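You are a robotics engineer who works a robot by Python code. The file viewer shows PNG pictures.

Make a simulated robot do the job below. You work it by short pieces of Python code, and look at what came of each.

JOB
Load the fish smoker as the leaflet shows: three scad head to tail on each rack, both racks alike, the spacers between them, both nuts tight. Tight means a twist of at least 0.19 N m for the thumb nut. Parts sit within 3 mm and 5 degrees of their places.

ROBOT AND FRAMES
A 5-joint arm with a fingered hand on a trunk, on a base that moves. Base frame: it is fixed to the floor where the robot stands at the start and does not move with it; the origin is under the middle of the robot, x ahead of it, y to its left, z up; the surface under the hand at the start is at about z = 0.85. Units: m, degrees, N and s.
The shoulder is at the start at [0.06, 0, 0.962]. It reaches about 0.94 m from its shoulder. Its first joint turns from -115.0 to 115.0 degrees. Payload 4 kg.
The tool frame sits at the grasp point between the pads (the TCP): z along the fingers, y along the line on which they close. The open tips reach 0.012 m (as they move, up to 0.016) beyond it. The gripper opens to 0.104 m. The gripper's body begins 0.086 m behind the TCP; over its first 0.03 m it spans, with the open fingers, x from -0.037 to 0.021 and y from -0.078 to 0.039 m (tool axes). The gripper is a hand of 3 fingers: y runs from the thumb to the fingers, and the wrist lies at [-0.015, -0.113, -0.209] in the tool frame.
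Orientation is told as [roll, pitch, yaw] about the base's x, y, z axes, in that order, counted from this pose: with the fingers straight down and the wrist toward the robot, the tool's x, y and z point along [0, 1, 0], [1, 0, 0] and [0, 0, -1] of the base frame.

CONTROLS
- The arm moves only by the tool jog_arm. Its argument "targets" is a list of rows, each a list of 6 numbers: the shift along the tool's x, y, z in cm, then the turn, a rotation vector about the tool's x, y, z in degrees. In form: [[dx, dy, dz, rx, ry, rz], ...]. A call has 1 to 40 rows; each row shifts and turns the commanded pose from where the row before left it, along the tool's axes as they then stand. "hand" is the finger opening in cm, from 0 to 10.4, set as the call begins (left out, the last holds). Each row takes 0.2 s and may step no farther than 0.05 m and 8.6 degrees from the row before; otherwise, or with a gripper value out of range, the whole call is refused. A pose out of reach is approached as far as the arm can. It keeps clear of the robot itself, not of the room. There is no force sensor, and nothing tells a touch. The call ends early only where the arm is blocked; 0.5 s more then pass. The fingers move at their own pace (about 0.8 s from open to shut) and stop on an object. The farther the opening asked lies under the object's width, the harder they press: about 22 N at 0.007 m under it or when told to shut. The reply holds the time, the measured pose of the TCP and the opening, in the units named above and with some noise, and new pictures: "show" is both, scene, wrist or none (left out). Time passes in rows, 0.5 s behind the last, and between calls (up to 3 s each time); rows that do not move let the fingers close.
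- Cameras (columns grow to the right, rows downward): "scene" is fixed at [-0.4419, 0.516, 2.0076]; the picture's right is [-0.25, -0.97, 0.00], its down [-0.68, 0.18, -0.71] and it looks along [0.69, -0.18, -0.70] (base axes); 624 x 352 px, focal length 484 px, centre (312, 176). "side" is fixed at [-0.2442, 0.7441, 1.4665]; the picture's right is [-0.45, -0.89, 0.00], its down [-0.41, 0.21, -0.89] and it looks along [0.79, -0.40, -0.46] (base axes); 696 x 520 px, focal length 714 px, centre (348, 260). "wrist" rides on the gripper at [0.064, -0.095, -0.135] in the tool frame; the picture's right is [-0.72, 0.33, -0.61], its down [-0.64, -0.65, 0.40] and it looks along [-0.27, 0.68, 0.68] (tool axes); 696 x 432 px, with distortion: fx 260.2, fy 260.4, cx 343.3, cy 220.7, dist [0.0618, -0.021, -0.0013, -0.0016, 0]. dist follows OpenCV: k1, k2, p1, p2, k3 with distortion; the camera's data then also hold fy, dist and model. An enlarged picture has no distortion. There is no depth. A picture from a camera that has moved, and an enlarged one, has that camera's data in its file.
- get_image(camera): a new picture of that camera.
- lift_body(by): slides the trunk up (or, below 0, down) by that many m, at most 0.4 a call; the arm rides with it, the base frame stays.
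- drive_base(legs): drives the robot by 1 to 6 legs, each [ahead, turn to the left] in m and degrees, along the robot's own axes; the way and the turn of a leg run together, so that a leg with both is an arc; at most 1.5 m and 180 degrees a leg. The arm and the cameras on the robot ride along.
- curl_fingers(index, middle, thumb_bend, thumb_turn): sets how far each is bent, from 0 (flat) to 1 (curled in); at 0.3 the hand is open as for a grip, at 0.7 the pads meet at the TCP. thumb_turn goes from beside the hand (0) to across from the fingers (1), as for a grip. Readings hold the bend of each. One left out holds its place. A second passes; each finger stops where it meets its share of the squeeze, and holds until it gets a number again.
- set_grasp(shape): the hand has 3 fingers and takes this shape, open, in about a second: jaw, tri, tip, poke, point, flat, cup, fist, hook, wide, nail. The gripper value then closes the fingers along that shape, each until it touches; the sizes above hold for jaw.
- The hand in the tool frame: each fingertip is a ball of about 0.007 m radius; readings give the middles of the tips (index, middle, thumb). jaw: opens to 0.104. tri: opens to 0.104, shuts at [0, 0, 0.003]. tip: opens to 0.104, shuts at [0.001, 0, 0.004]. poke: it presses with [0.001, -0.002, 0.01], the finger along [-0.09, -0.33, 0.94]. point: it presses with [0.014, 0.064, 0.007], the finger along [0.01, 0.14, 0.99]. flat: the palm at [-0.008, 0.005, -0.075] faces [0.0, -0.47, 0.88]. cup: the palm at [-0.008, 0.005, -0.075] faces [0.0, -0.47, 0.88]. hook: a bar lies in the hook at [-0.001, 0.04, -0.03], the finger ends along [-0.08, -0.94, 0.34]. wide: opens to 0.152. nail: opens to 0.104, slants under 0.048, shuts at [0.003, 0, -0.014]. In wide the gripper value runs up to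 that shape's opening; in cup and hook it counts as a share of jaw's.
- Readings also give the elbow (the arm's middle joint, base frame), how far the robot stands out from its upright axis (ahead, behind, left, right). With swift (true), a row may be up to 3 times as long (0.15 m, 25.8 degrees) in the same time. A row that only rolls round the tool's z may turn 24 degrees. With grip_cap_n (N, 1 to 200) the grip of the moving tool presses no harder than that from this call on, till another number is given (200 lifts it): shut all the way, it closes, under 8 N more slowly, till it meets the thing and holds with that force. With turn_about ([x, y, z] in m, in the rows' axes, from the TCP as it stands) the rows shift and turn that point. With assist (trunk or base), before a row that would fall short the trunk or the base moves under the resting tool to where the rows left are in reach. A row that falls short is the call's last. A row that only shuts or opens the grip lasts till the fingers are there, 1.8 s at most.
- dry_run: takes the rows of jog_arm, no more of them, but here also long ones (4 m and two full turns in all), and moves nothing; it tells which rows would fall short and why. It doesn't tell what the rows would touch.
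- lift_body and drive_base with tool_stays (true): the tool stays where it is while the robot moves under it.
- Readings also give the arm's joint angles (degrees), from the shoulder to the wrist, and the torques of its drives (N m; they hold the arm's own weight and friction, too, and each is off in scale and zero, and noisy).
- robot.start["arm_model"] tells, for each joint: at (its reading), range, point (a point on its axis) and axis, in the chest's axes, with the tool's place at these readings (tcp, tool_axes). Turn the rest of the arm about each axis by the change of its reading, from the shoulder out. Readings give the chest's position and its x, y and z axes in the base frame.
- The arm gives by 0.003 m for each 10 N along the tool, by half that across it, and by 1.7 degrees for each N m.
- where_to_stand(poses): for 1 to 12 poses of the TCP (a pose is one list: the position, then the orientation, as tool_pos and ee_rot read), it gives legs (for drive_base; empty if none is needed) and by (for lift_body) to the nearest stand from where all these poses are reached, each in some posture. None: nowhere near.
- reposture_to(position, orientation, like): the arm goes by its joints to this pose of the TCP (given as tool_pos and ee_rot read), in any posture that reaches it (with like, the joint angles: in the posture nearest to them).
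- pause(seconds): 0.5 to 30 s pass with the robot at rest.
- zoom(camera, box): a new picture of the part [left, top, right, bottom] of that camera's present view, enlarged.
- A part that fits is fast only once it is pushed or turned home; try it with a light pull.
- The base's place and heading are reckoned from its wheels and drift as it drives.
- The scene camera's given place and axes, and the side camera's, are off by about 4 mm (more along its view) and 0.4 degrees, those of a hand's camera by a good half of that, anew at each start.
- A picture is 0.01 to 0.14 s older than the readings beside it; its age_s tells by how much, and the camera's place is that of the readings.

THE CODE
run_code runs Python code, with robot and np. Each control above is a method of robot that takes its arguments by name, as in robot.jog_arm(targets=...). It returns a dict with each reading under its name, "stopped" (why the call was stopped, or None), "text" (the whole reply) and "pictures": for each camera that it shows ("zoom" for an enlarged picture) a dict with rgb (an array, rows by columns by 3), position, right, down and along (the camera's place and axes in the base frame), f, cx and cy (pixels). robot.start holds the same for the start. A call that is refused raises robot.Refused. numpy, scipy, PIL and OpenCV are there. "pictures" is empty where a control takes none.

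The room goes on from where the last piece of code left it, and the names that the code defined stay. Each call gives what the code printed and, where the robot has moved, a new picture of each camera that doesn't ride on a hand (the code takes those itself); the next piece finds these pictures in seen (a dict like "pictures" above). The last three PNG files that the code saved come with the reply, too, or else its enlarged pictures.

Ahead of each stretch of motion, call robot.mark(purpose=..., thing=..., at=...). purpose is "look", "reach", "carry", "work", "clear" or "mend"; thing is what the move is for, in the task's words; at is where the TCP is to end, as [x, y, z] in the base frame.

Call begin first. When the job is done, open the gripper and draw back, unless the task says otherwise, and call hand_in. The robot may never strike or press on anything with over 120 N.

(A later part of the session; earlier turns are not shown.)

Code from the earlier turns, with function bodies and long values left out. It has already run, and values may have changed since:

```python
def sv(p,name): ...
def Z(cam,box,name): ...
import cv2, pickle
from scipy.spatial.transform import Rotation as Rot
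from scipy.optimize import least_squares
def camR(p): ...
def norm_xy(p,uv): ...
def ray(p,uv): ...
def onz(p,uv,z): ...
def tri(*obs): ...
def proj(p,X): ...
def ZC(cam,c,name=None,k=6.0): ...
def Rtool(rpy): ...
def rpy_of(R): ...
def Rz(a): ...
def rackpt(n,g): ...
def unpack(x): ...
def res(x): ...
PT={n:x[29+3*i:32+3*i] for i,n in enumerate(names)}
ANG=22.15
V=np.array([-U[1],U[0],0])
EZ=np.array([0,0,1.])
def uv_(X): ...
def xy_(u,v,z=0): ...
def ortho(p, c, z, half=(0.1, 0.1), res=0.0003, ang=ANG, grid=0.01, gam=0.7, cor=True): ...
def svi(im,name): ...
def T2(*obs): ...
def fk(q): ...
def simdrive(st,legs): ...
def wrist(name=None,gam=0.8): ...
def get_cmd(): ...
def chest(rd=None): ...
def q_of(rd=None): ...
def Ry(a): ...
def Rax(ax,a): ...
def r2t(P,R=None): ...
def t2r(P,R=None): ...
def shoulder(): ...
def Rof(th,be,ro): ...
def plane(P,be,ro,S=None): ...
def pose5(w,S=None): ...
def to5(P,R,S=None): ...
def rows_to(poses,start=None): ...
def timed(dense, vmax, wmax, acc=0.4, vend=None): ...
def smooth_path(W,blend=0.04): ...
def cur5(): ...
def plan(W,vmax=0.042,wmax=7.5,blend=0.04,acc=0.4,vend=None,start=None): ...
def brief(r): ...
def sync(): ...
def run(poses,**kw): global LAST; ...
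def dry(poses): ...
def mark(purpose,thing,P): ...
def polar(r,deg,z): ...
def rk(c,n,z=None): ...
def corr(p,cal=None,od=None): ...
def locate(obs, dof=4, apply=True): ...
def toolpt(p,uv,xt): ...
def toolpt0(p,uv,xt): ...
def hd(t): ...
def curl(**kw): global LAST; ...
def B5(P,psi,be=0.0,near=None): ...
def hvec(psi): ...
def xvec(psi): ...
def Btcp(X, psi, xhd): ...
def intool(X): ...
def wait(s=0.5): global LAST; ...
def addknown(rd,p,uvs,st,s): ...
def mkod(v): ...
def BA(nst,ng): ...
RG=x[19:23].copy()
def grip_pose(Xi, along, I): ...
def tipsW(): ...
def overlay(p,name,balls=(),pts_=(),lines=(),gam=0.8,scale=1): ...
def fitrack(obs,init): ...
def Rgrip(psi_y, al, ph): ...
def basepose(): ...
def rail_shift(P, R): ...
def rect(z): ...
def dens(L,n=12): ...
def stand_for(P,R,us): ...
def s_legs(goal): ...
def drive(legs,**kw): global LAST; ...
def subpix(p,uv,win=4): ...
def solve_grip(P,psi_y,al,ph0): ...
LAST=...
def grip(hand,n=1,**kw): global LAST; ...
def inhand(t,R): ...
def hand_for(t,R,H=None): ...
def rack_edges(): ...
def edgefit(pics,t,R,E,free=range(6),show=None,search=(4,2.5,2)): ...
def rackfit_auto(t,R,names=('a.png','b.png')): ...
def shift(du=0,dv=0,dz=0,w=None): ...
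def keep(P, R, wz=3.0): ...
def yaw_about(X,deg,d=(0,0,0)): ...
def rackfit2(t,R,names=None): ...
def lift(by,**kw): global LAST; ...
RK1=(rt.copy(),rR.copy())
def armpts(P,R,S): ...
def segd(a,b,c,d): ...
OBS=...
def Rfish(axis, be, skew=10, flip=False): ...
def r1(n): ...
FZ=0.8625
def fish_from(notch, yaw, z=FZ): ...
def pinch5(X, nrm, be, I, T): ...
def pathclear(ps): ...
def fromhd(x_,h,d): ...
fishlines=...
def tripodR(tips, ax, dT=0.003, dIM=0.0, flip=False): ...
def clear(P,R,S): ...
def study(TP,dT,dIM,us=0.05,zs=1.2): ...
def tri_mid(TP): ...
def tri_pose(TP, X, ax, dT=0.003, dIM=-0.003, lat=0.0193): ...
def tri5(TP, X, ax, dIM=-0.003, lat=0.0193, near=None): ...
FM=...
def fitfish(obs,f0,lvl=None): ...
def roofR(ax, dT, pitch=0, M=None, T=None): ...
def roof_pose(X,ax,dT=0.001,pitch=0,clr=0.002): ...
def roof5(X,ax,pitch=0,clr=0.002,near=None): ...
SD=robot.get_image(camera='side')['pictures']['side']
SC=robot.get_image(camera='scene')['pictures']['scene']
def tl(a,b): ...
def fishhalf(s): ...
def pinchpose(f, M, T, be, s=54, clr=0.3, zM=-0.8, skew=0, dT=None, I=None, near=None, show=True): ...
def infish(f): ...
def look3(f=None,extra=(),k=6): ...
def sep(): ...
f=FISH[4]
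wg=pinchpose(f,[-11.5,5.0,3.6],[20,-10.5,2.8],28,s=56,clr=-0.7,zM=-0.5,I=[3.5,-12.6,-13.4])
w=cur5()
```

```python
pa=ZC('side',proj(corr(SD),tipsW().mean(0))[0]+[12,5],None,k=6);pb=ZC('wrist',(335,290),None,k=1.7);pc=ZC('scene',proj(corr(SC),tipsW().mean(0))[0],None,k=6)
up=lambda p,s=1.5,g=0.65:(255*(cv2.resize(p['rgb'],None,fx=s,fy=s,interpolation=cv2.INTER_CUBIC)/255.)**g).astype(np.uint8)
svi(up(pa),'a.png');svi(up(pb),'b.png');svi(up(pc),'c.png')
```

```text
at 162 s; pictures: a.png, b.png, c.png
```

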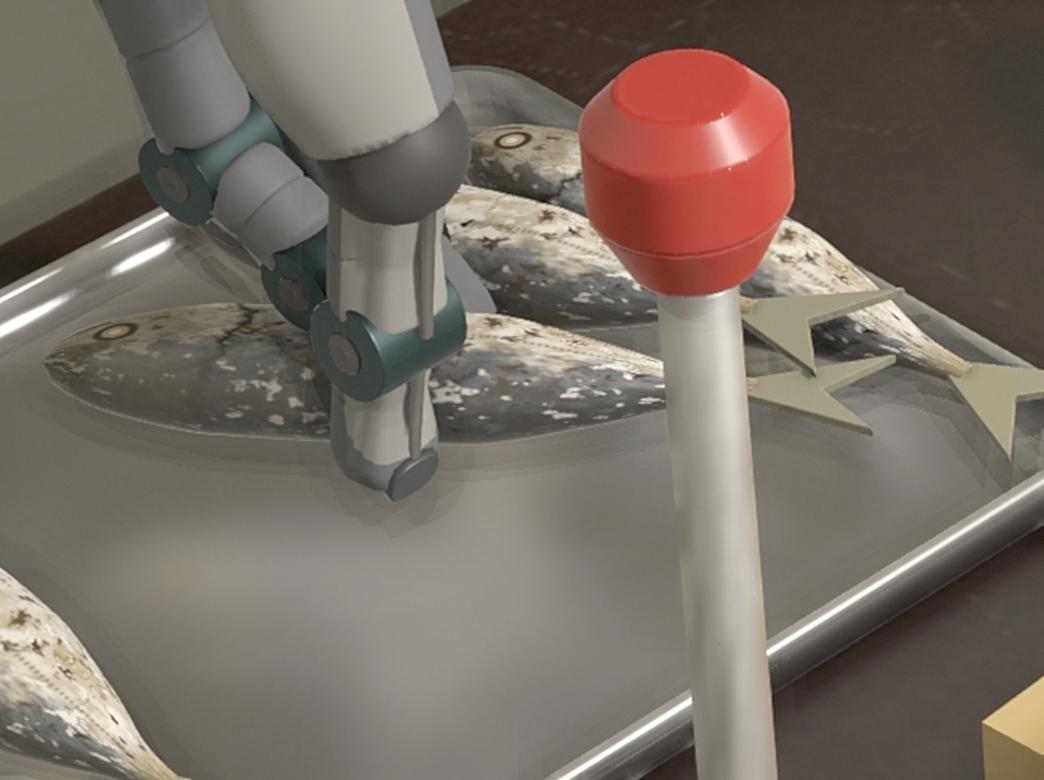

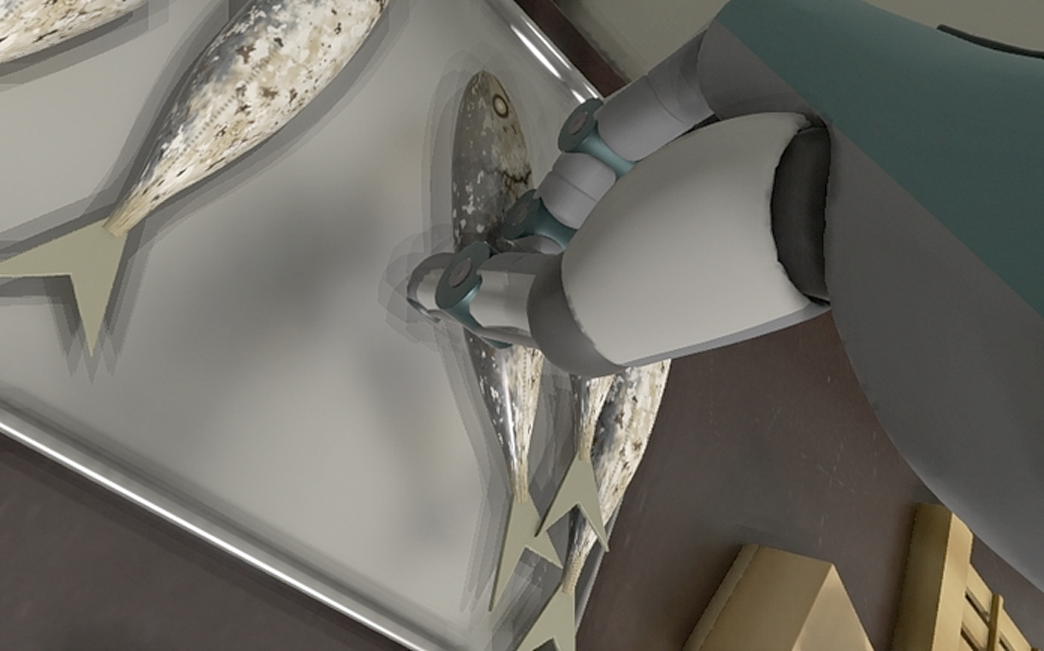

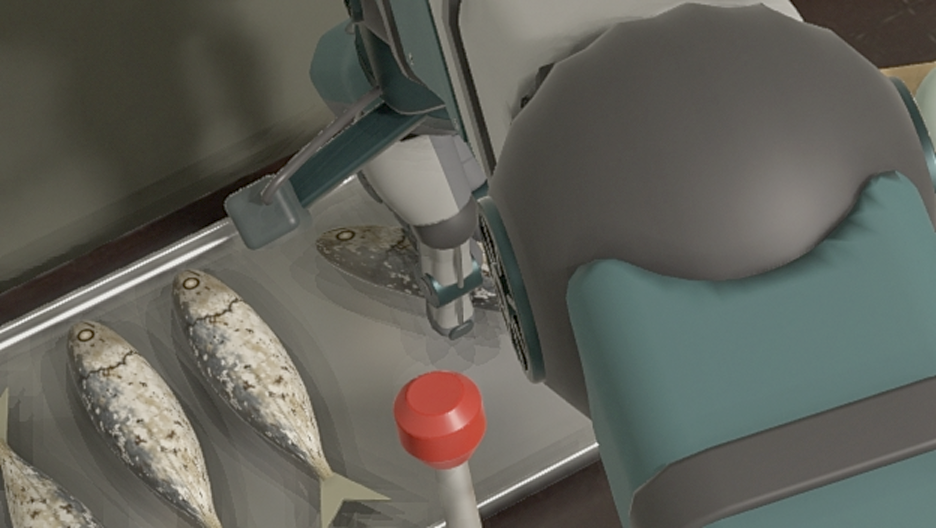

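```python
s=lambda x,y:(np.array([x,y])+0.5)/1.5-0.5
def TT(a,b):
    X,e=T2((pa,s(*a)),(pb,s(*b)));return ((uv_(X)-[0.735,0.285,FZ])*1000).round(1),np.round(e,1)
print('f4 nose',TT((43,362),(483,69)));print('f4 eye',TT((115,331),(500,105)))
print('f4 notch',TT((829,394),(526,546)));print('f4 tl',TT((873,431),(492,610)));print('f4 tr',TT((895,356),(562,566)))
print('f5 notch',TT((808,321),(578,500)));print('f5 tl',TT((815,371),(538,534)));print('f5 tr',TT((903,289),(608,550)))
print([((uv_(k)-[0.735,0.285,FZ])*1000).round(1) for k in tipsW()])
obs=[('nose',pa,s(43,362)),('nose',pb,s(483,69)),('notch',pa,s(829,394)),('notch',pb,s(526,546)),('tl',pa,s(873,431)),('tl',pb,s(492,610)),('tr',pa,s(895,356)),('tr',pb,s(562,566))]
t4,R4=fitfish(obs,f);print(((tipsW()-t4)@R4*1000).round(1))
```

```text
f4 nose (array([38.9, 37.3, 14.6]), array([0.1, 0.1]))
f4 eye (array([29.3, 30. , 20.9]), array([0.1, 0.1]))
f4 notch (array([-54.1, -41.4,   8.7]), array([0.4, 0.4]))
f4 tl (array([-69.3, -36.6,  11.7]), array([0.4, 0.4]))
f4 tr (array([-53.4, -55.9,   7.6]), array([0.5, 0.5]))
f5 notch (array([-38.3, -51.6,   9.6]), array([0.5, 0.5]))
f5 tl (array([-50.7, -41.7,  11.2]), array([0.5, 0.5]))
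f5 tr (array([-44.7, -66.2,  10.8]), array([0.5, 0.5]))
[array([-11.3,   3.7,  32.8]), array([  5.4, -16.2,  11.7]), array([-14.9,  13.5,  14.1])]
fish uv [0.7232 0.2805 0.8749] yaw 40.4 nose-down -2.6 left-up 8.5 res [ 1.5 -0.4 -0.6  1.1 -2.5 -0.7  1.   1.3  0.8  1.6  1.5  0.9 -2.1  1.4  1.5 -0.1]
[[  6.5   8.8  19. ]
 [  5.4 -20.    2.1]
 [  9.3  15.7  -1.1]]
at 162 s; pictures: none, as the robot has not moved
```

```python
w=cur5();w1=w.copy();w1[:3]+=0.008*V;w1[4]+=16;w2=w1.copy();w2[2]+=0.04;w2[4]+=6;w2[3]+=6
ps=plan([w1,w2],vmax=0.02,wmax=4,blend=0.015);pathclear(ps);print(len(ps))
mark('carry','scad 4',w2);run(ps);sep()
def pics3(off=(10,10),kw=1.5,cw=(335,290),k=5):
    global pa,pb,pc
    pa=ZC('side',proj(corr(SD),tipsW().mean(0))[0]+off,None,k=k);pb=ZC('wrist',cw,None,k=kw);pc=ZC('scene',proj(corr(SC),tipsW().mean(0))[0],None,k=6)
    svi(up(pa),'a.png');svi(up(pb),'b.png')
pics3()
```

```text
clearance (0.057, 'cam', 'pinhead', 'D', 0.638, 'q6', 30) max D 0.638 q6 20 30
9
t 164.2 stopped None | true [0.5669 0.5465 0.921 ] uv [0.7311 0.2924] rpy [5.  3.5 0.9] | err mm [-1.3  1.1  0.9] deg [ 0.1  0.2 -0. ]
   w 0.0056 bend [0.8, 0.66, 0.7, 0.94] tips [[0.0037, -0.011, -0.0139], [-0.0132, 0.0101, 0.0058], [0.015, -0.0125, 0.0031]] q [104.   59.5  71.9  14.6   8.8] tq [ -0.2  -20.79  -5.99  -0.5    0.02] trunk [-0.714, 0.276]
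   sep 36.2 tips [[3.7, -11.0, -13.9], [-13.2, 10.1, 5.8], [15.0, -12.5, 3.1]] tq [ -0.2  -20.79  -5.99  -0.5    0.02]
at 164 s; pictures: scene, side, a.png, b.png
```

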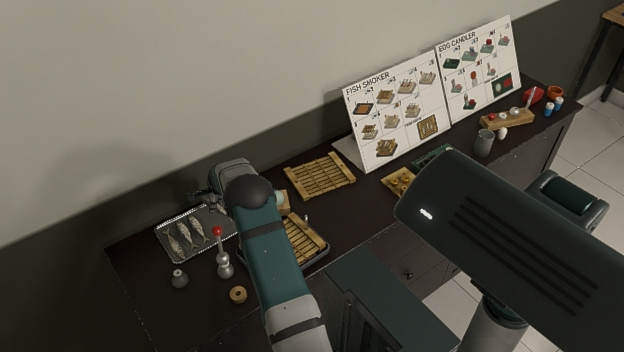

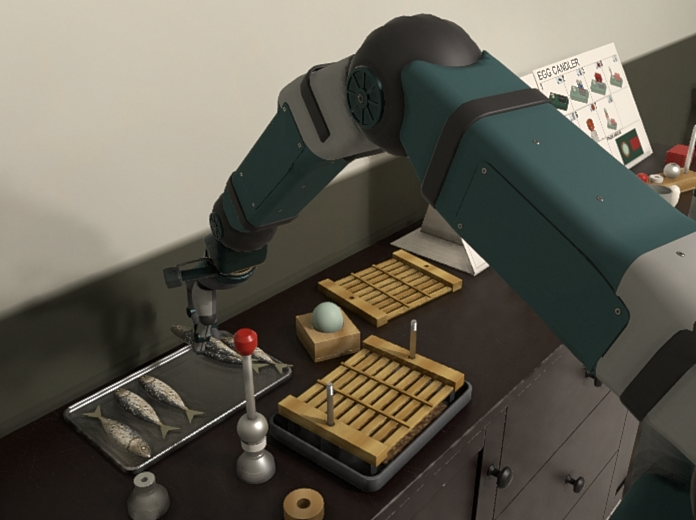

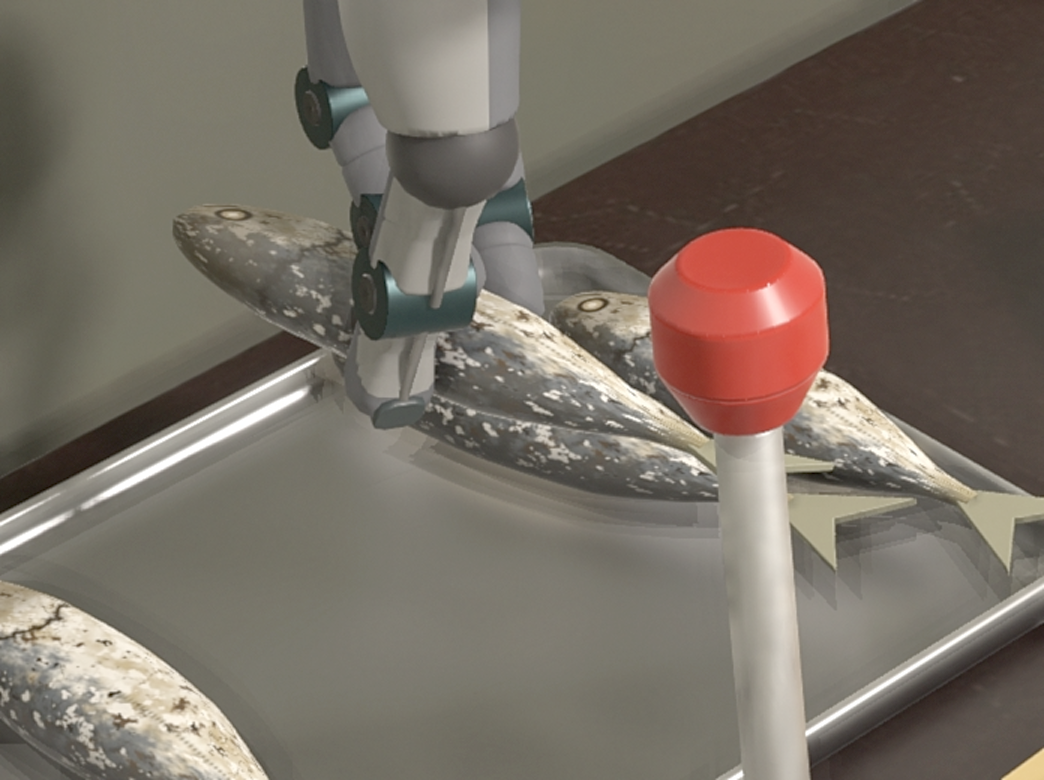

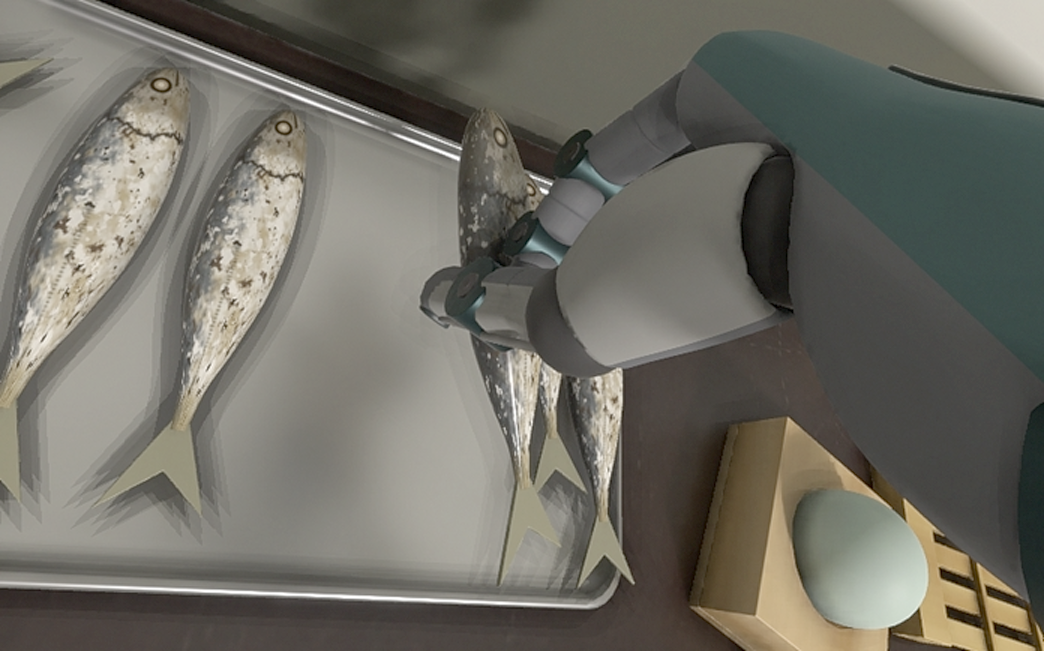

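```python
obs=[('nose',pa,s(174,223)),('nose',pb,s(485,108)),('eye',pa,s(233,214)),('eye',pb,s(501,136)),('notch',pb,s(528,526)),('tl',pb,s(499,584)),('tr',pb,s(561,545)),('tr',pa,s(834,466))]
t4,R4=fitfish(obs,dict(c=t4+[0,0,0.04],ax=ANG+20));print(((tipsW()-t4)@R4*1000).round(1))
Pm,Rm=r2t(np.array(LAST['tool_pos']),Rtool(LAST['ee_rot']))
HF=(Rm.T@(t4-Pm),Rm.T@R4);print(HF)
print(RK1,RG)
def lane(k,head,top=False):
    t,R=RK2 if top else RK1;ax=np.degrees(np.arctan2(R[1,0],R[0,0]))+(0 if head=='back' else 180)
    return dict(c=t+R@np.array([0,0.05*k,0.0065+0.0098]),ax=ax)
def fishpose(w,H=None,S=None):
    H=H or HF;P,R=pose5(w,S);return P+R@H[0],R@H[1]
def att(R): # yaw, nose-down, left-up
    return Rot.from_matrix(R).as_euler('ZYX',degrees=True)
def placepose(g,be,H=None,S=None,near=0,dz=0):
    # pinch point over its place, heading right; pitch and roll as they come
    H=H or HF;pin=np.array([PS,0,0])
    def e(v):
        t,R=fishpose(np.r_[v[:3],be,v[3]],H,S);n=R[:,1]
        return np.r_[100*(t+R@pin-g['c']-PS*hvec(g['ax'])-dz*EZ),0.1*((np.degrees(np.arctan2(n[1],n[0]))-90-g['ax']+180)%360-180)]
    v=least_squares(e,np.r_[g['c'],near],x_scale=[1e-3,1e-3,1e-3,1]).x;return np.r_[v[:3],be,v[3]]
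PS=0.007;g=lane(0,'back');print(g,uv_(g['c']))
for vs in (0.445,0.55,0.62,0.70):
    S=xy_(0.0425,vs,shoulder()[2])
    for be in (26,32,38,44,50):
        w=placepose(g,be,S=S);t,R=fishpose(w,S=S);P,Rh=pose5(w,S);tp=((P+np.array(LAST['fingertips'])@Rh.T-g['c'])@Rz(g['ax'])*1000).round(1)
        print(vs,be,'roll',w[4].round(1),'att',att(R).round(1)-[ANG,0,0],'M',tp[1],'T',tp[2],clear(P,Rh,S))
```

```text
fish uv [0.7254 0.2903 0.9133] yaw 20.0 nose-down -12.3 left-up 16.0 res [ 2.  -3.  -1.9 -0.1  1.2  1.5 -2.7  2.  -0.3  0.5  1.1 -0.4 -1.6 -1.1 -1.9 -1.5]
[[  4.9  14.4  18.8]
 [  4.9 -15.4   3.5]
 [  7.9  20.5  -0.5]]
(array([-0.0048, -0.004 ,  0.0076]), array([[ 0.6642,  0.7011, -0.2593],
       [ 0.7203, -0.6931, -0.0288],
       [-0.1999, -0.1676, -0.9654]]))
(array([0.3977, 0.3809, 0.8802]), array([[ 0.908 , -0.419 , -0.0005],
       [ 0.419 ,  0.908 , -0.0004],
       [ 0.0006,  0.0001,  1.    ]])) [0.0757 0.0215 0.0155 0.0869]
{'c': array([0.3977, 0.3809, 0.8965]), 'ax': np.float64(24.768636433286467)} [0.5119 0.2028 0.8965]
0.445 26 roll 13.3 att [-0.15 -6.8  22.1 ] M [  4.5 -15.5  -2.7] T [ 8.  19.2  7.3] (0.039, 'palm', 'rodR', 'D', 0.464, 'q6', 8)
0.445 32 roll 15.6 att [ -1.95 -12.6   20.2 ] M [  4.2 -15.5  -2.4] T [ 8.  19.4  6.6] (0.04, 'palm', 'rodR', 'D', 0.442, 'q6', -2)
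0.445 38 roll 17.8 att [ -3.45 -18.5   18.5 ] M [  3.9 -15.5  -2.1] T [ 8.  19.6  6. ] (0.043, 'palm', 'rodR', 'D', 0.421, 'q6', -12)
0.445 44 roll 19.9 att [ -4.65 -24.5   17.  ] M [  3.6 -15.4  -1.9] T [ 8.1 19.8  5.4] (0.042, 'thumb', 'rodL', 'D', 0.404, 'q6', -23)
0.445 50 roll 22.0 att [ -5.55 -30.6   15.7 ] M [  3.4 -15.4  -1.7] T [ 8.1 19.9  4.8] (0.041, 'thumb', 'rodL', 'D', 0.39, 'q6', -33)
0.55 26 roll 3.0 att [ 1.25 -4.2  18.3 ] M [  4.7 -15.7  -1.6] T [ 8.  19.6  6. ] (0.045, 'thumb', 'rodL', 'D', 0.522, 'q6', 16)
0.55 32 roll 4.6 att [ 0.05 -9.4  15.2 ] M [  4.4 -15.7  -1. ] T [ 8.  19.9  4.9] (0.041, 'thumb', 'rodL', 'D', 0.499, 'q6', 6)
0.55 38 roll 6.0 att [ -0.45 -14.6   12.1 ] M [  4.1 -15.6  -0.3] T [ 8.  20.1  3.9] (0.037, 'thumb', 'rodL', 'D', 0.478, 'q6', -5)
0.55 44 roll 7.1 att [ -0.35 -19.8    8.8 ] M [  3.8 -15.6   0.4] T [ 8.  20.3  2.8] (0.034, 'thumb', 'rodL', 'D', 0.46, 'q6', -15)
0.55 50 roll 7.8 att [  0.35 -24.9    5.3 ] M [  3.6 -15.5   1. ] T [ 8.1 20.4  1.6] (0.032, 'thumb', 'rodL', 'D', 0.445, 'q6', -25)
0.62 26 roll -2.8 att [ 1.85 -2.5  16.4 ] M [  4.8 -15.7  -1.1] T [ 7.9 19.8  5.3] (0.043, 'thumb', 'rodL', 'D', 0.567, 'q6', 22)
0.62 32 roll -1.5 att [ 0.95 -7.3  12.7 ] M [  4.5 -15.7  -0.2] T [ 8.  20.1  4.1] (0.038, 'thumb', 'rodL', 'D', 0.544, 'q6', 12)
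0.62 38 roll -0.5 att [  0.75 -12.1    8.9 ] M [  4.2 -15.7   0.6] T [ 8.  20.3  2.8] (0.034, 'thumb', 'rodL', 'D', 0.523, 'q6', 1)
0.62 44 roll 0.2 att [  1.15 -16.7    5.  ] M [  4.  -15.6   1.5] T [ 8.  20.5  1.5] (0.031, 'thumb', 'rodL', 'D', 0.504, 'q6', -9)
0.62 50 roll 0.5 att [  2.35 -21.2    0.7 ] M [  3.8 -15.4   2.4] T [ 8.  20.5  0.1] (0.028, 'thumb', 'rodL', 'D', 0.488, 'q6', -19)
0.7 26 roll -8.4 att [ 2.45 -0.7  14.7 ] M [  4.9 -15.8  -0.5] T [ 7.9 20.   4.7] (0.04, 'cam', 'pinhead', 'D', 0.623, 'q6', 31)
0.7 32 roll -7.4 att [ 1.65 -5.   10.5 ] M [  4.6 -15.7   0.5] T [ 8.  20.2  3.3] (0.036, 'thumb', 'rodL', 'D', 0.6, 'q6', 20)
0.7 38 roll -6.7 att [ 1.65 -9.3   6.2 ] M [  4.4 -15.6   1.5] T [ 8.  20.4  1.8] (0.031, 'thumb', 'rodL', 'D', 0.578, 'q6', 10)
0.7 44 roll -6.4 att [  2.25 -13.4    1.8 ] M [  4.2 -15.5   2.5] T [ 8.  20.5  0.3] (0.027, 'thumb', 'rodL', 'D', 0.559, 'q6', -1)
0.7 50 roll -6.4 att [  3.55 -17.2   -3.  ] M [  4.  -15.2   3.5] T [ 8.  20.5 -1.3] (0.024, 'thumb', 'rodL', 'D', 0.543, 'q6', -11)
at 164 s; pictures: none, as the robot has not moved
```

```python
mark('carry','scad 4',g['c']+[0,0,0.02])
drive([[0.105,0]]);sep()
wp=placepose(g,35);print(wp,att(fishpose(wp)[1])-[ANG,0,0])
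w=cur5();wa=wp+[0,0,0.028,0,0]
W=[np.r_[xy_(0.715,0.27,0.965),35,(w[4]+wp[4])/2],np.r_[xy_(0.57,0.21,0.965),35,wp[4]],wa]
ps=plan(W,vmax=0.035,wmax=5,blend=0.06);pathclear(ps);print(len(ps))
def fishclear(ps,H=None):
    H=H or HF;best=[]
    for P,R in ps:
        t,Rf=P+R@H[0],R@H[1];a,b=t+Rf@[0.055,0,0],t+Rf@[-0.062,0,0]
        best.append(min((segd(a,b,c,d)-0.013-r,k) for k,(c,d,r) in OBS.items())+(round(min(a[2],b[2])-0.01,4),))
    print('fish clearance',min(best),'lowest',min(k[2] for k in best))
fishclear(ps);dry(ps)
```

```text
stopped None
base uv [0.0433 0.4925] 89.83335866281445
t 165.8 stopped None | true [0.5286 0.6443 0.9209] uv [0.7325 0.3974] rpy [4.8 3.5 1. ] | err mm [-0.1 -0.3  0.6] deg [-0.1  0.1  0.1]
   w 0.0056 bend [0.8, 0.66, 0.7, 0.94] tips [[0.0037, -0.011, -0.0139], [-0.0132, 0.0101, 0.0058], [0.015, -0.0125, 0.0031]] q [104.   59.6  72.   14.6   8.8] tq [ -0.01 -21.34  -6.45  -0.54   0.15] trunk [-0.714, 0.276]
   sep 36.2 tips [[3.7, -11.0, -13.9], [-13.2, 10.1, 5.8], [15.0, -12.5, 3.1]] tq [ -0.01 -21.34  -6.45  -0.54   0.15]
[ 0.4032  0.3839  0.9028 35.      5.0466] [ -0.217  -11.925   13.4801]
clearance (0.048, 'thumb', 'rodL', 'D', 0.485, 'q6', 3) max D 0.612 q6 3 24
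12
fish clearance (np.float64(0.06148743871972985), 'rodL', np.float64(0.9338)) lowest 0.8922
12 rows: would fall short: row 5, 6, 7, 8, 9, 10, 11, 12 (row 5: joint 1 at its end (1 is at the shoulder); short by 0.023 m and 2.0 degrees; no clear posture reaches the last pose from here; with assist the robot looks for a place from which the rows are in reach)
at 166 s; pictures: scene, side
```

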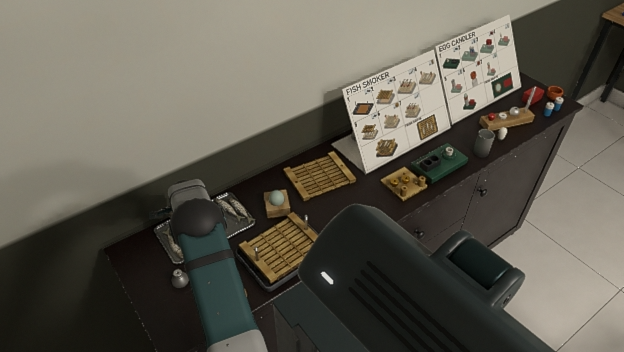

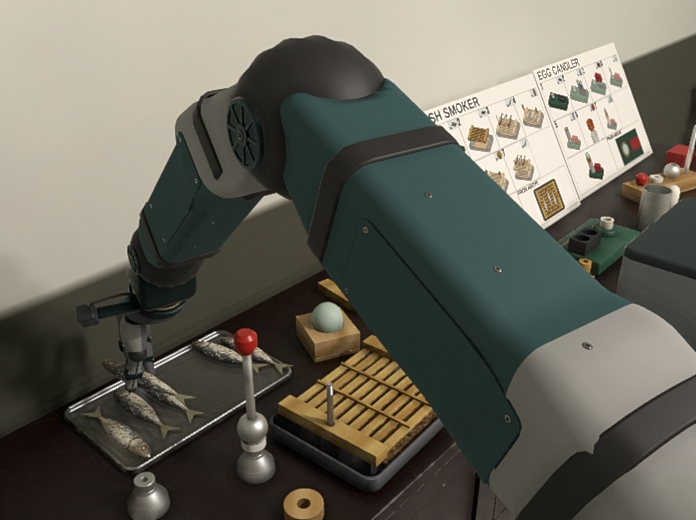

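```python
w=cur5();w1=w.copy();w1[2]=0.968;w1[4]=6
ps=plan([w1],vmax=0.03)
b=basepose();S0=shoulder();B=np.r_[b[:2],0]
P1,R1=pose5(w1);res_=[]
for a in np.linspace(0,-19,12):
    Q=Rz(a);res_.append((clear(B+Q@(P1-B),Q@R1,B+Q@(S0-B)),round(a)))
print(min(res_));print(uv_(B+Q@(P1-B)))
run(ps);drive([[0,-19]]);sep()
pw=wrist('w.png')
```

```text
((0.079, 'flange', 'pinhead', 'D', 0.603, 'q6', 25), -5)
[0.6643 0.1784 0.968 ]
t 167.0 stopped None | true [0.5282 0.6437 0.9663] uv [0.7319 0.397 ] rpy [3.5 3.4 3. ] | err mm [-0.5 -0.9 -1.7] deg [ 0.1  0.1 -0.2]
   w 0.0056 bend [0.8, 0.66, 0.7, 0.94] tips [[0.0037, -0.011, -0.0139], [-0.0132, 0.0101, 0.0058], [0.015, -0.0125, 0.0031]] q [103.9  54.6  72.9  18.8   6.2] tq [ -0.46 -20.07  -6.33  -0.45   0.12] trunk [-0.714, 0.276]
stopped None
base uv [0.044  0.4916] 71.1583743527055
t 168.6 stopped None | true [0.5483 0.4183 0.968 ] uv [0.6655 0.1807] rpy [  3.5   3.5 -15.6] | err mm [ 0.3 -0.7  1.2] deg [0.1 0.1 0.1]
   w 0.0056 bend [0.8, 0.66, 0.7, 0.94] tips [[0.0037, -0.011, -0.0139], [-0.0132, 0.0101, 0.0058], [0.015, -0.0125, 0.0031]] q [103.9  54.6  72.9  18.8   6.3] tq [  0.45 -21.29  -6.21  -0.58   0.03] trunk [-0.714, 0.276]
   sep 36.2 tips [[3.7, -11.0, -13.9], [-13.2, 10.1, 5.8], [15.0, -12.5, 3.1]] tq [  0.45 -21.29  -6.21  -0.58   0.03]
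at 169 s; pictures: scene, side, w.png
```

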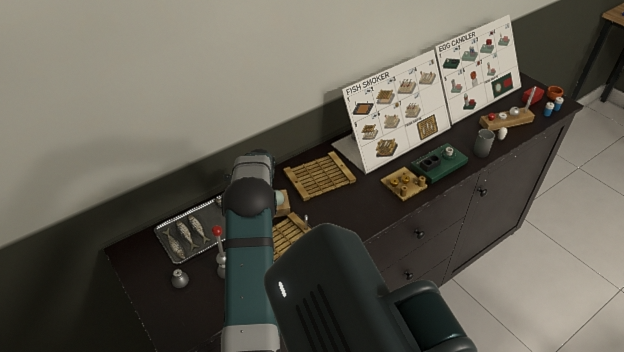

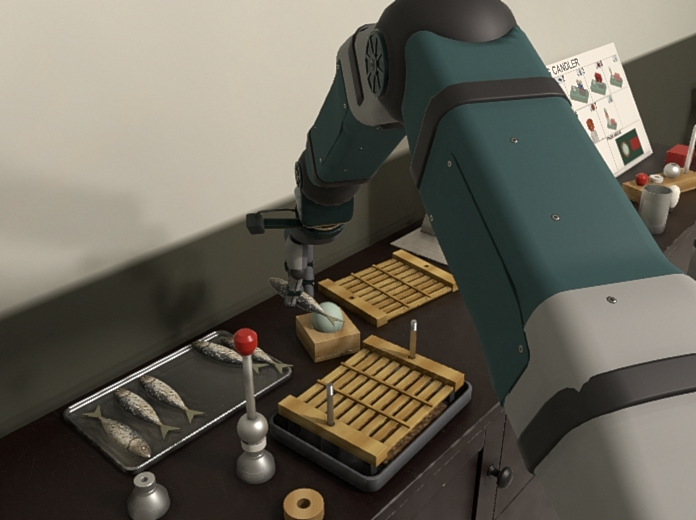

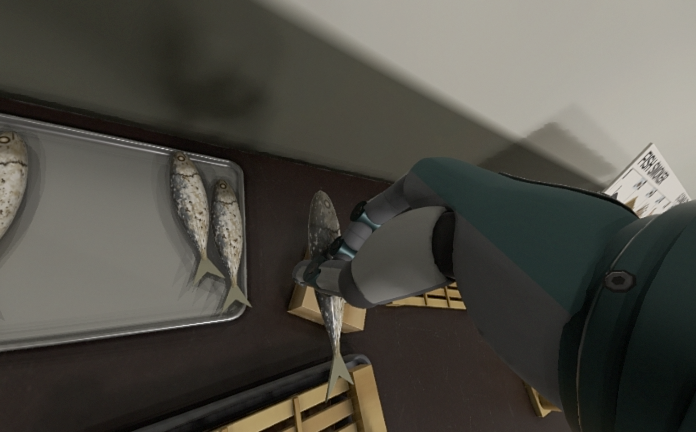

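```python
wp=placepose(g,35);print(wp,att(fishpose(wp)[1])-[ANG,0,0])
wa=wp+[0,0,0.03,0,0]
ps=plan([np.r_[xy_(0.55,0.205,0.96),35,wp[4]],wa],vmax=0.03,wmax=5,blend=0.05);pathclear(ps);fishclear(ps)
if dry(ps): run(ps)
sep()
def fishL(t,R):
    return [[t+R@((p-t0)@Rz(0)) for p in L] for t0,L in [(np.zeros(3),fishlines(dict(c=np.zeros(3),ax=0))[0])]]
def rackL(RK=None):
    t,R=RK or RK1;L=[[t+R@a,t+R@b] for a,b in rack_edges()]
    for y in (-0.027,-0.023,0.023,0.027): L.append([t+R@np.array([x_,y,0.010]) for x_ in (-0.0757,0.0757)])
    return L
def heldpose():
    Pm,Rm=r2t(np.array(LAST['tool_pos']),Rtool(LAST['ee_rot']));return Pm+Rm@HF[0],Rm@HF[1]
pa=ZC('side',proj(corr(SD),g['c'])[0]+[0,-12],None,k=4);pb=ZC('wrist',(320,290),None,k=1.4)
L=rackL()+fishL(*heldpose())
overlay(pa,'a.png',lines=L,scale=1.5,balls=tipsW());overlay(pb,'b.png',lines=L,scale=1.5,gam=0.7)
```

```text
[ 0.4032  0.384   0.9028 35.      3.9162] [ -0.0136 -11.5225  12.961 ]
clearance (0.048, 'thumb', 'rodL', 'D', 0.467, 'q6', 2) max D 0.596 q6 2 24
fish clearance (np.float64(0.05741245692458093), 'egg', np.float64(0.9366)) lowest 0.9027
8 rows: every row is in reach
t 170.6 stopped None | true [0.4029 0.3842 0.931 ] uv [0.5181 0.204 ] rpy [  2.2   2.1 -19.9] | err mm [-0.3  0.3 -1.8] deg [-0.   0.1 -0. ]
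   w 0.0056 bend [0.8, 0.66, 0.7, 0.94] tips [[0.0037, -0.011, -0.0139], [-0.0132, 0.0101, 0.0058], [0.015, -0.0125, 0.0031]] q [109.9  41.3 108.3  -4.4   3.9] tq [ -0.08 -17.29  -4.9   -0.57   0.07] trunk [-0.714, 0.276]
   sep 36.2 tips [[3.7, -11.0, -13.9], [-13.2, 10.1, 5.8], [15.0, -12.5, 3.1]] tq [ -0.08 -17.29  -4.9   -0.57   0.07]
at 171 s; pictures: scene, side, a.png, b.png
```

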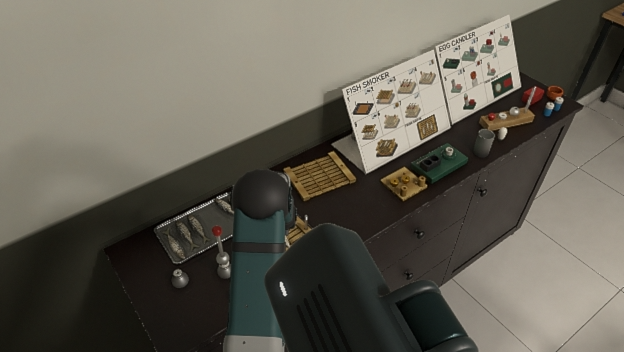

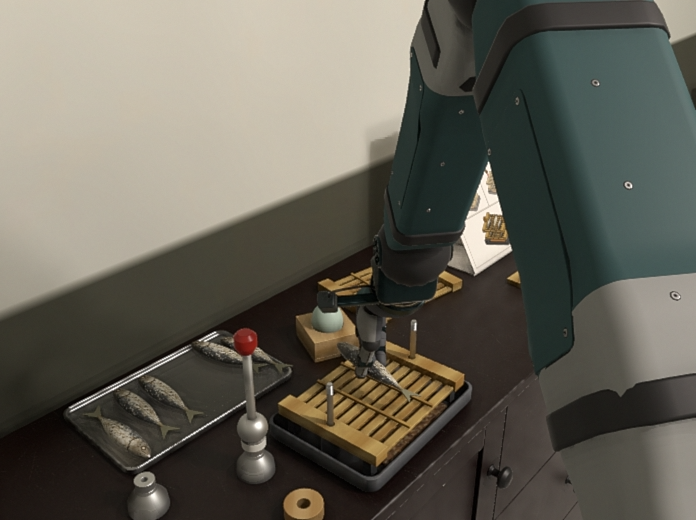

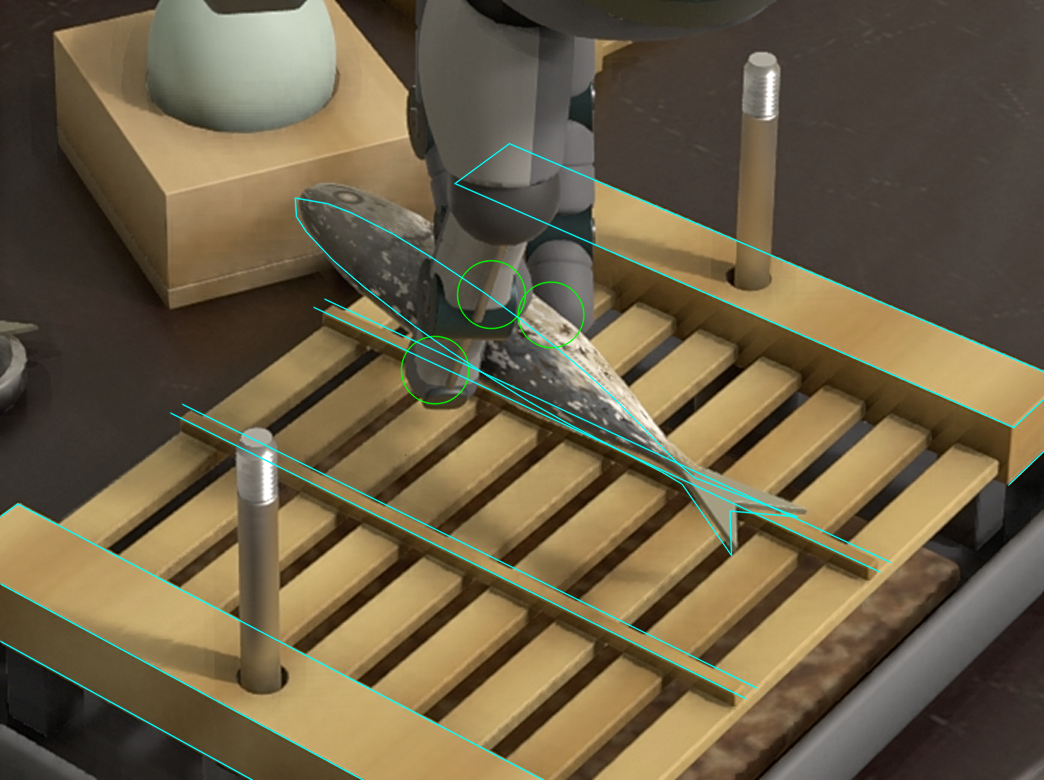

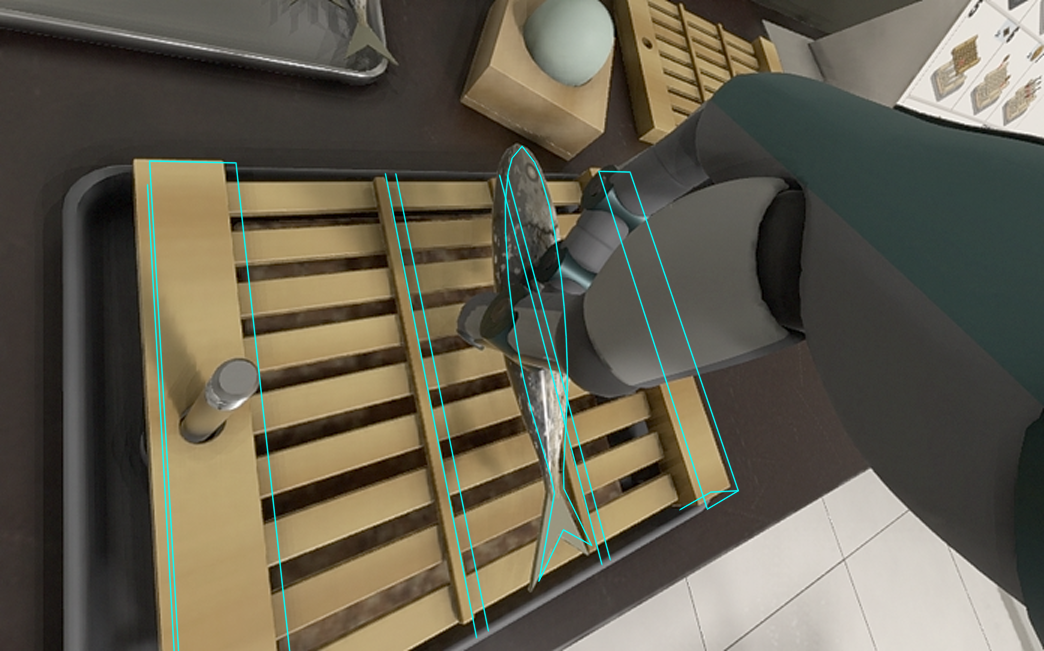

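```python
def edges2():
    E=rack_edges()
    return E
def camfix(p,pts,RK=None,search=(4,3,2)):
    # returns a corrected camera (dict) for a wrist picture, from rack points and edges
    RK=RK or RK1
    def g(v):
        t=RK[0]+v[:3];R=Rot.from_rotvec(v[3:]).as_matrix()@RK[1]
        return np.r_[np.concatenate([proj(corr(p),t+R@X)[0]-uv for X,uv in pts]),v[3:5]*100,v[2]*500]
    s_=least_squares(g,np.zeros(6),x_scale=1e-3);v=s_.x;t=RK[0]+v[:3];R=Rot.from_rotvec(v[3:]).as_matrix()@RK[1]
    print('apparent rack shift uvz',(uv_(v[:3])*1000).round(1),'rot',np.degrees(v[3:]).round(2),'res',s_.fun.round(1))
    Q=RK[1]@R.T;q=dict(corr(p));q['position']=RK[0]+Q@(q['position']-t)
    for k in ('right','down','along'): q[k]=Q@q[k]
    return q
rodL=RK1[1].T@(PT['rodL']-RK1[0])
pts=[(rackpt('Lfl',RG),s(134,159)),(rackpt('Lfr',RG),s(223,161)),(rackpt('Rnr',RG),s(731,486)),(rackpt('Rnl',RG),s(701,503)),(rackpt('Rfl',RG),s(582,170)),(rodL,s(238,378)),(rackpt('Lh',RG),s(199,424))]
qb=camfix(pb,pts)
def fitfishq(obs,t0,R0_,prior=None):
    def mk(v): return t0+v[:3],R0_@Rot.from_rotvec(v[3:]).as_matrix()
    def g(v):
        t,R=mk(v);return np.concatenate([proj(q,t+R@FM[n])[0]-uv for n,q,uv in obs])
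    s_=least_squares(g,np.zeros(6),x_scale=1e-3);t,R=mk(s_.x);print('res',s_.fun.round(1));return t,R
def rel(t,R,g):
    F=Rz(g['ax']);print('centre (along, left, up) mm',((t-g['c'])@F*1000).round(1),'yaw, nose-down, left-up',att(F.T@R).round(1))
qa=corr(pa)
obs=[('nose',qa,s(299,196)),('nose',qb,s(514,144)),('eye',qa,s(349,197)),('eye',qb,s(531,172)),('notch',qa,s(738,512)),('notch',qb,s(556,538)),('tl',qa,s(737,553)),('tl',qb,s(531,591)),('tr',qa,s(806,511)),('tr',qb,s(590,552))]
t4,R4=fitfishq(obs,*heldpose());rel(t4,R4,g);rel(*heldpose(),g)
for i in range(0,10,2):
    X,e=tri(obs[i][1:],obs[i+1][1:]);print(obs[i][0],((X-t4)@R4*1000).round(1),np.round(e,1))
```

```text
apparent rack shift uvz [ 1.4  3.3 -1.4] rot [0.09 0.81 0.51] res [-1.2  0.7 -1.8  0.5 -0.6 -0.1 -1.3  1.   3.6 -0.7  0.1 -0.8  1.8 -0.2  0.2  1.4 -0.7]
res [ 2.6 -3.3 -0.1  0.8 -2.1  2.1 -2.5  1.3 -0.4 -2.7  1.1 -0.5  0.6  0.8  0.5 -0.5 -0.4  1.2 -1.4  0.7]
centre (along, left, up) mm [-2.8  1.7 29.8] yaw, nose-down, left-up [ -3.  -11.6  11.2]
centre (along, left, up) mm [-0.   0.7 26.8] yaw, nose-down, left-up [ -2.7 -11.5  13. ]
nose [67.6 -4.1 -4.3] [0.4 0.4]
eye [54.7 -2.   4.5] [0. 0.]
notch [-56.4  -0.2  -0.8] [0. 0.]
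tl [-64.9  13.    0.4] [0.1 0.1]
tr [-64.8 -13.    0.3] [0.2 0.2]
at 171 s; pictures: none, as the robot has not moved
```

```python
wl=wp.copy();wl[:3]+=0.0035*hvec(g['ax'])-0.003*xvec(g['ax'])+0.002*EZ
mark('carry','scad 4',wl)
run(plan([wl+[0,0,0.012,0,0],wl],vmax=0.012,vend=0.15));sep()
curl(thumb_bend=0.668,thumb_turn=0.875);sep();print(infish(g))
def laneview(g,cw=(320,290),kw=1.4,k=4.5):
    global pa,pb
    pa=ZC('side',proj(corr(SD),g['c'])[0]+[0,-5],None,k=k);pb=ZC('wrist',cw,None,k=kw)
    L=rackL()+fishlines(g)
    overlay(pa,'a.png',lines=L,scale=1.5,balls=tipsW());overlay(pb,'b.png',lines=L,scale=1.5,gam=0.7)
laneview(g)
```

```text
t 172.2 stopped None | true [0.4073 0.3822 0.9044] uv [0.5214 0.2004] rpy [  2.2   2.1 -19.9] | err mm [-0.3 -0.5 -0.4] deg [-0.   0.1 -0. ]
   w 0.0056 bend [0.8, 0.66, 0.7, 0.94] tips [[0.0037, -0.011, -0.0139], [-0.0132, 0.0101, 0.0058], [0.015, -0.0125, 0.0031]] q [109.9  45.4 106.4  -6.7   3.9] tq [  0.18 -16.54  -4.59  -0.65   0.07] trunk [-0.714, 0.276]
   sep 36.2 tips [[3.7, -11.0, -13.9], [-13.2, 10.1, 5.8], [15.0, -12.5, 3.1]] tq [  0.18 -16.54  -4.59  -0.65   0.07]
bend [0.8, 0.66, 0.67, 0.92] w 0.0072 stopped None tips [[0.0035, -0.0122, -0.0138], [-0.0132, 0.0101, 0.0058], [0.0174, -0.0154, 0.0033]]
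   x,h,d [[3.5, -1.4, -18.4], [-13.2, 4.6, 10.7], [17.4, -14.3, -6.6]]
   sep 39.9 tips [[3.5, -12.2, -13.8], [-13.2, 10.1, 5.8], [17.4, -15.4, 3.3]] tq [  0.04 -17.54  -4.33  -0.49   0.07]
[[  3.2   7.4  22.1]
 [  7.3 -19.1   1.1]
 [ 10.7  20.4   5.7]]
at 173 s; pictures: scene, side, a.png, b.png
```

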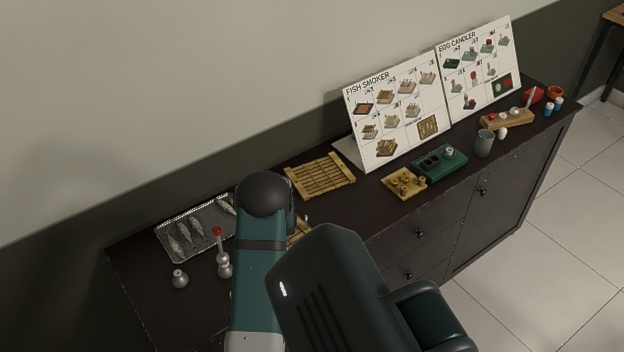

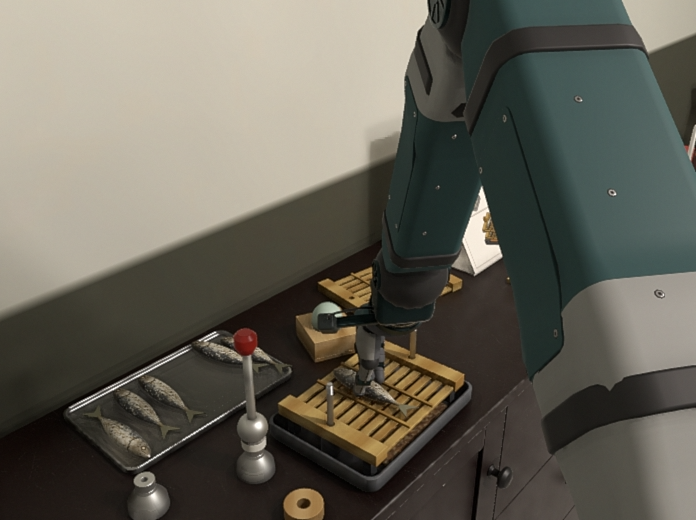

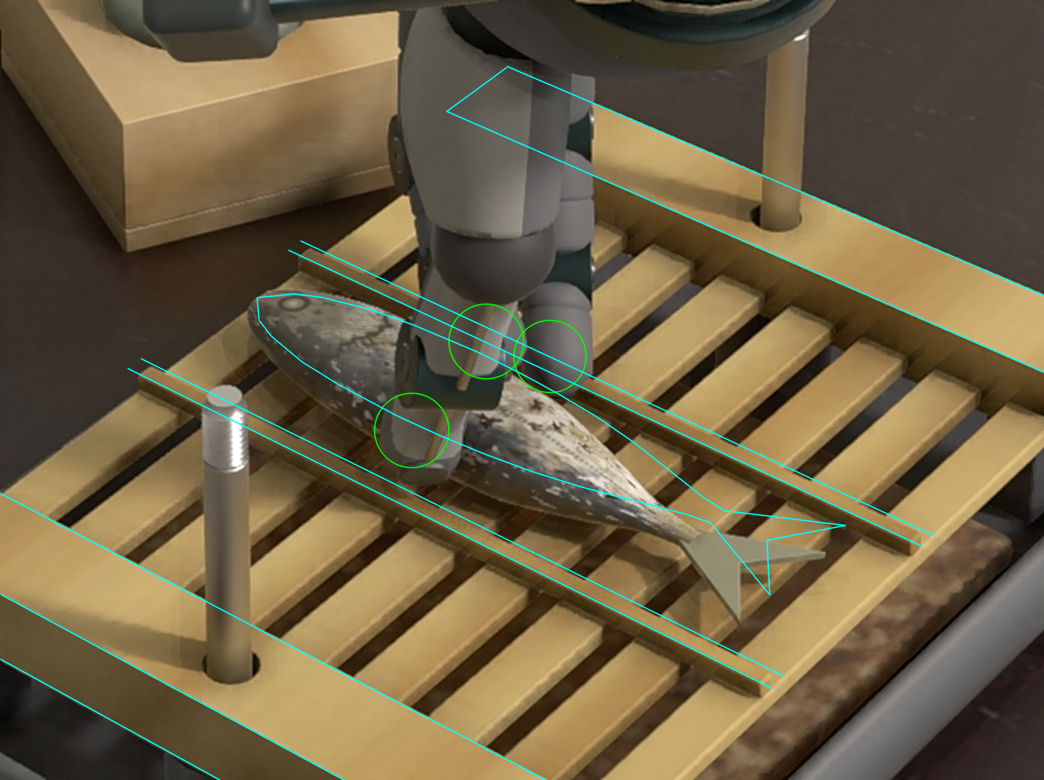

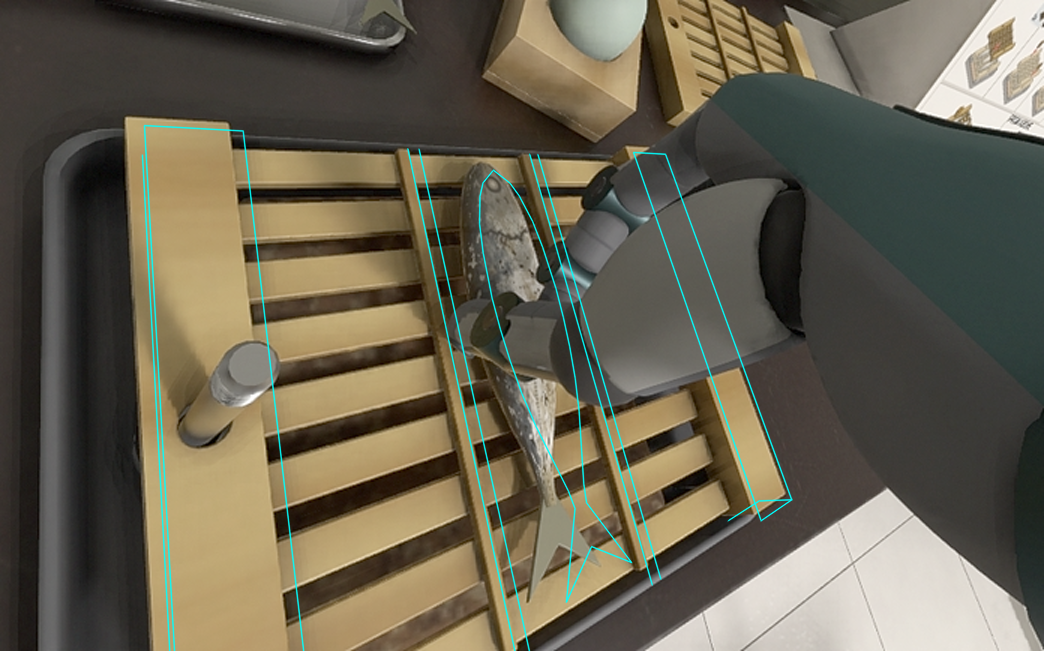

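```python
pts=[(rackpt('Lfl',RG),s(124,117)),(rackpt('Lfr',RG),s(227,121)),(rackpt('Rnr',RG),s(785,497)),(rackpt('Rnl',RG),s(751,514)),(rackpt('Rfl',RG),s(617,148)),(rodL,s(251,364)),(rackpt('Lh',RG),s(204,426))]
qb=camfix(pb,pts);qa=corr(pa)
def inrack(X,RK=None): RK=RK or RK1;return ((X-RK[0])@RK[1]*1000).round(1)
def both(n,a,b,z=16.3):
    X,e=tri((qa,s(*a)),(qb,s(*b)));zz=RK1[0][2]+z/1000
    print(n,'tri',inrack(X),np.round(e,1),'side',inrack(onz(qa,s(*a),zz)),'wrist',inrack(onz(qb,s(*b),zz)))
both('nose',(250,312),(481,161));both('eye',(292,303),(495,184),21.8);both('notch',(740,566),(556,548));both('tl',(738,619),(529,601));both('tr',(824,553),(598,566))
both('div far',(138,377),(395,150),10);both('div near',(912,547),(634,570),10)
pz=ZC('wrist',(350,300),None,k=1.9);svi(up(pz),'b.png');svi(up(pa),'a.png')
```

```text
apparent rack shift uvz [ 2.   3.8 -0.3] rot [0.36 0.81 0.29] res [-0.4  0.2 -1.2  1.8 -1.5 -1.6  0.8  1.   3.4  0.2  0.6  0.  -0.9 -1.5  0.6  1.4 -0.1]
nose tri [74.1 -9.5  3. ] [0.4 0.4] side [62.9  4.6 16.3] wrist [66.5 -0.6 16.3]
eye tri [57.7 -3.1 16.6] [0.6 0.6] side [53.6  3.  21.8] wrist [54.8  0.1 21.8]
notch tri [-54.9   7.1  14.2] [0.1 0.1] side [-56.4   9.2  16.3] wrist [-54.3   8.5  16.3]
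tl tri [-63.   19.3  14.2] [0.1 0.1] side [-64.3  21.6  16.3] wrist [-62.4  20.4  16.3]
tr tri [-64.6  -5.9  13.6] [0.3 0.3] side [-66.4  -3.4  16.3] wrist [-63.6  -3.6  16.3]
div far tri [73.9 26.2  8.3] [0.2 0.2] side [72.2 27.8 10. ] wrist [73.  27.1 10. ]
div near tri [-72.9 -23.4   7.7] [0.5 0.5] side [-74.2 -21.6  10. ] wrist [-71.8 -20.8  10. ]
at 173 s; pictures: b.png, a.png
```

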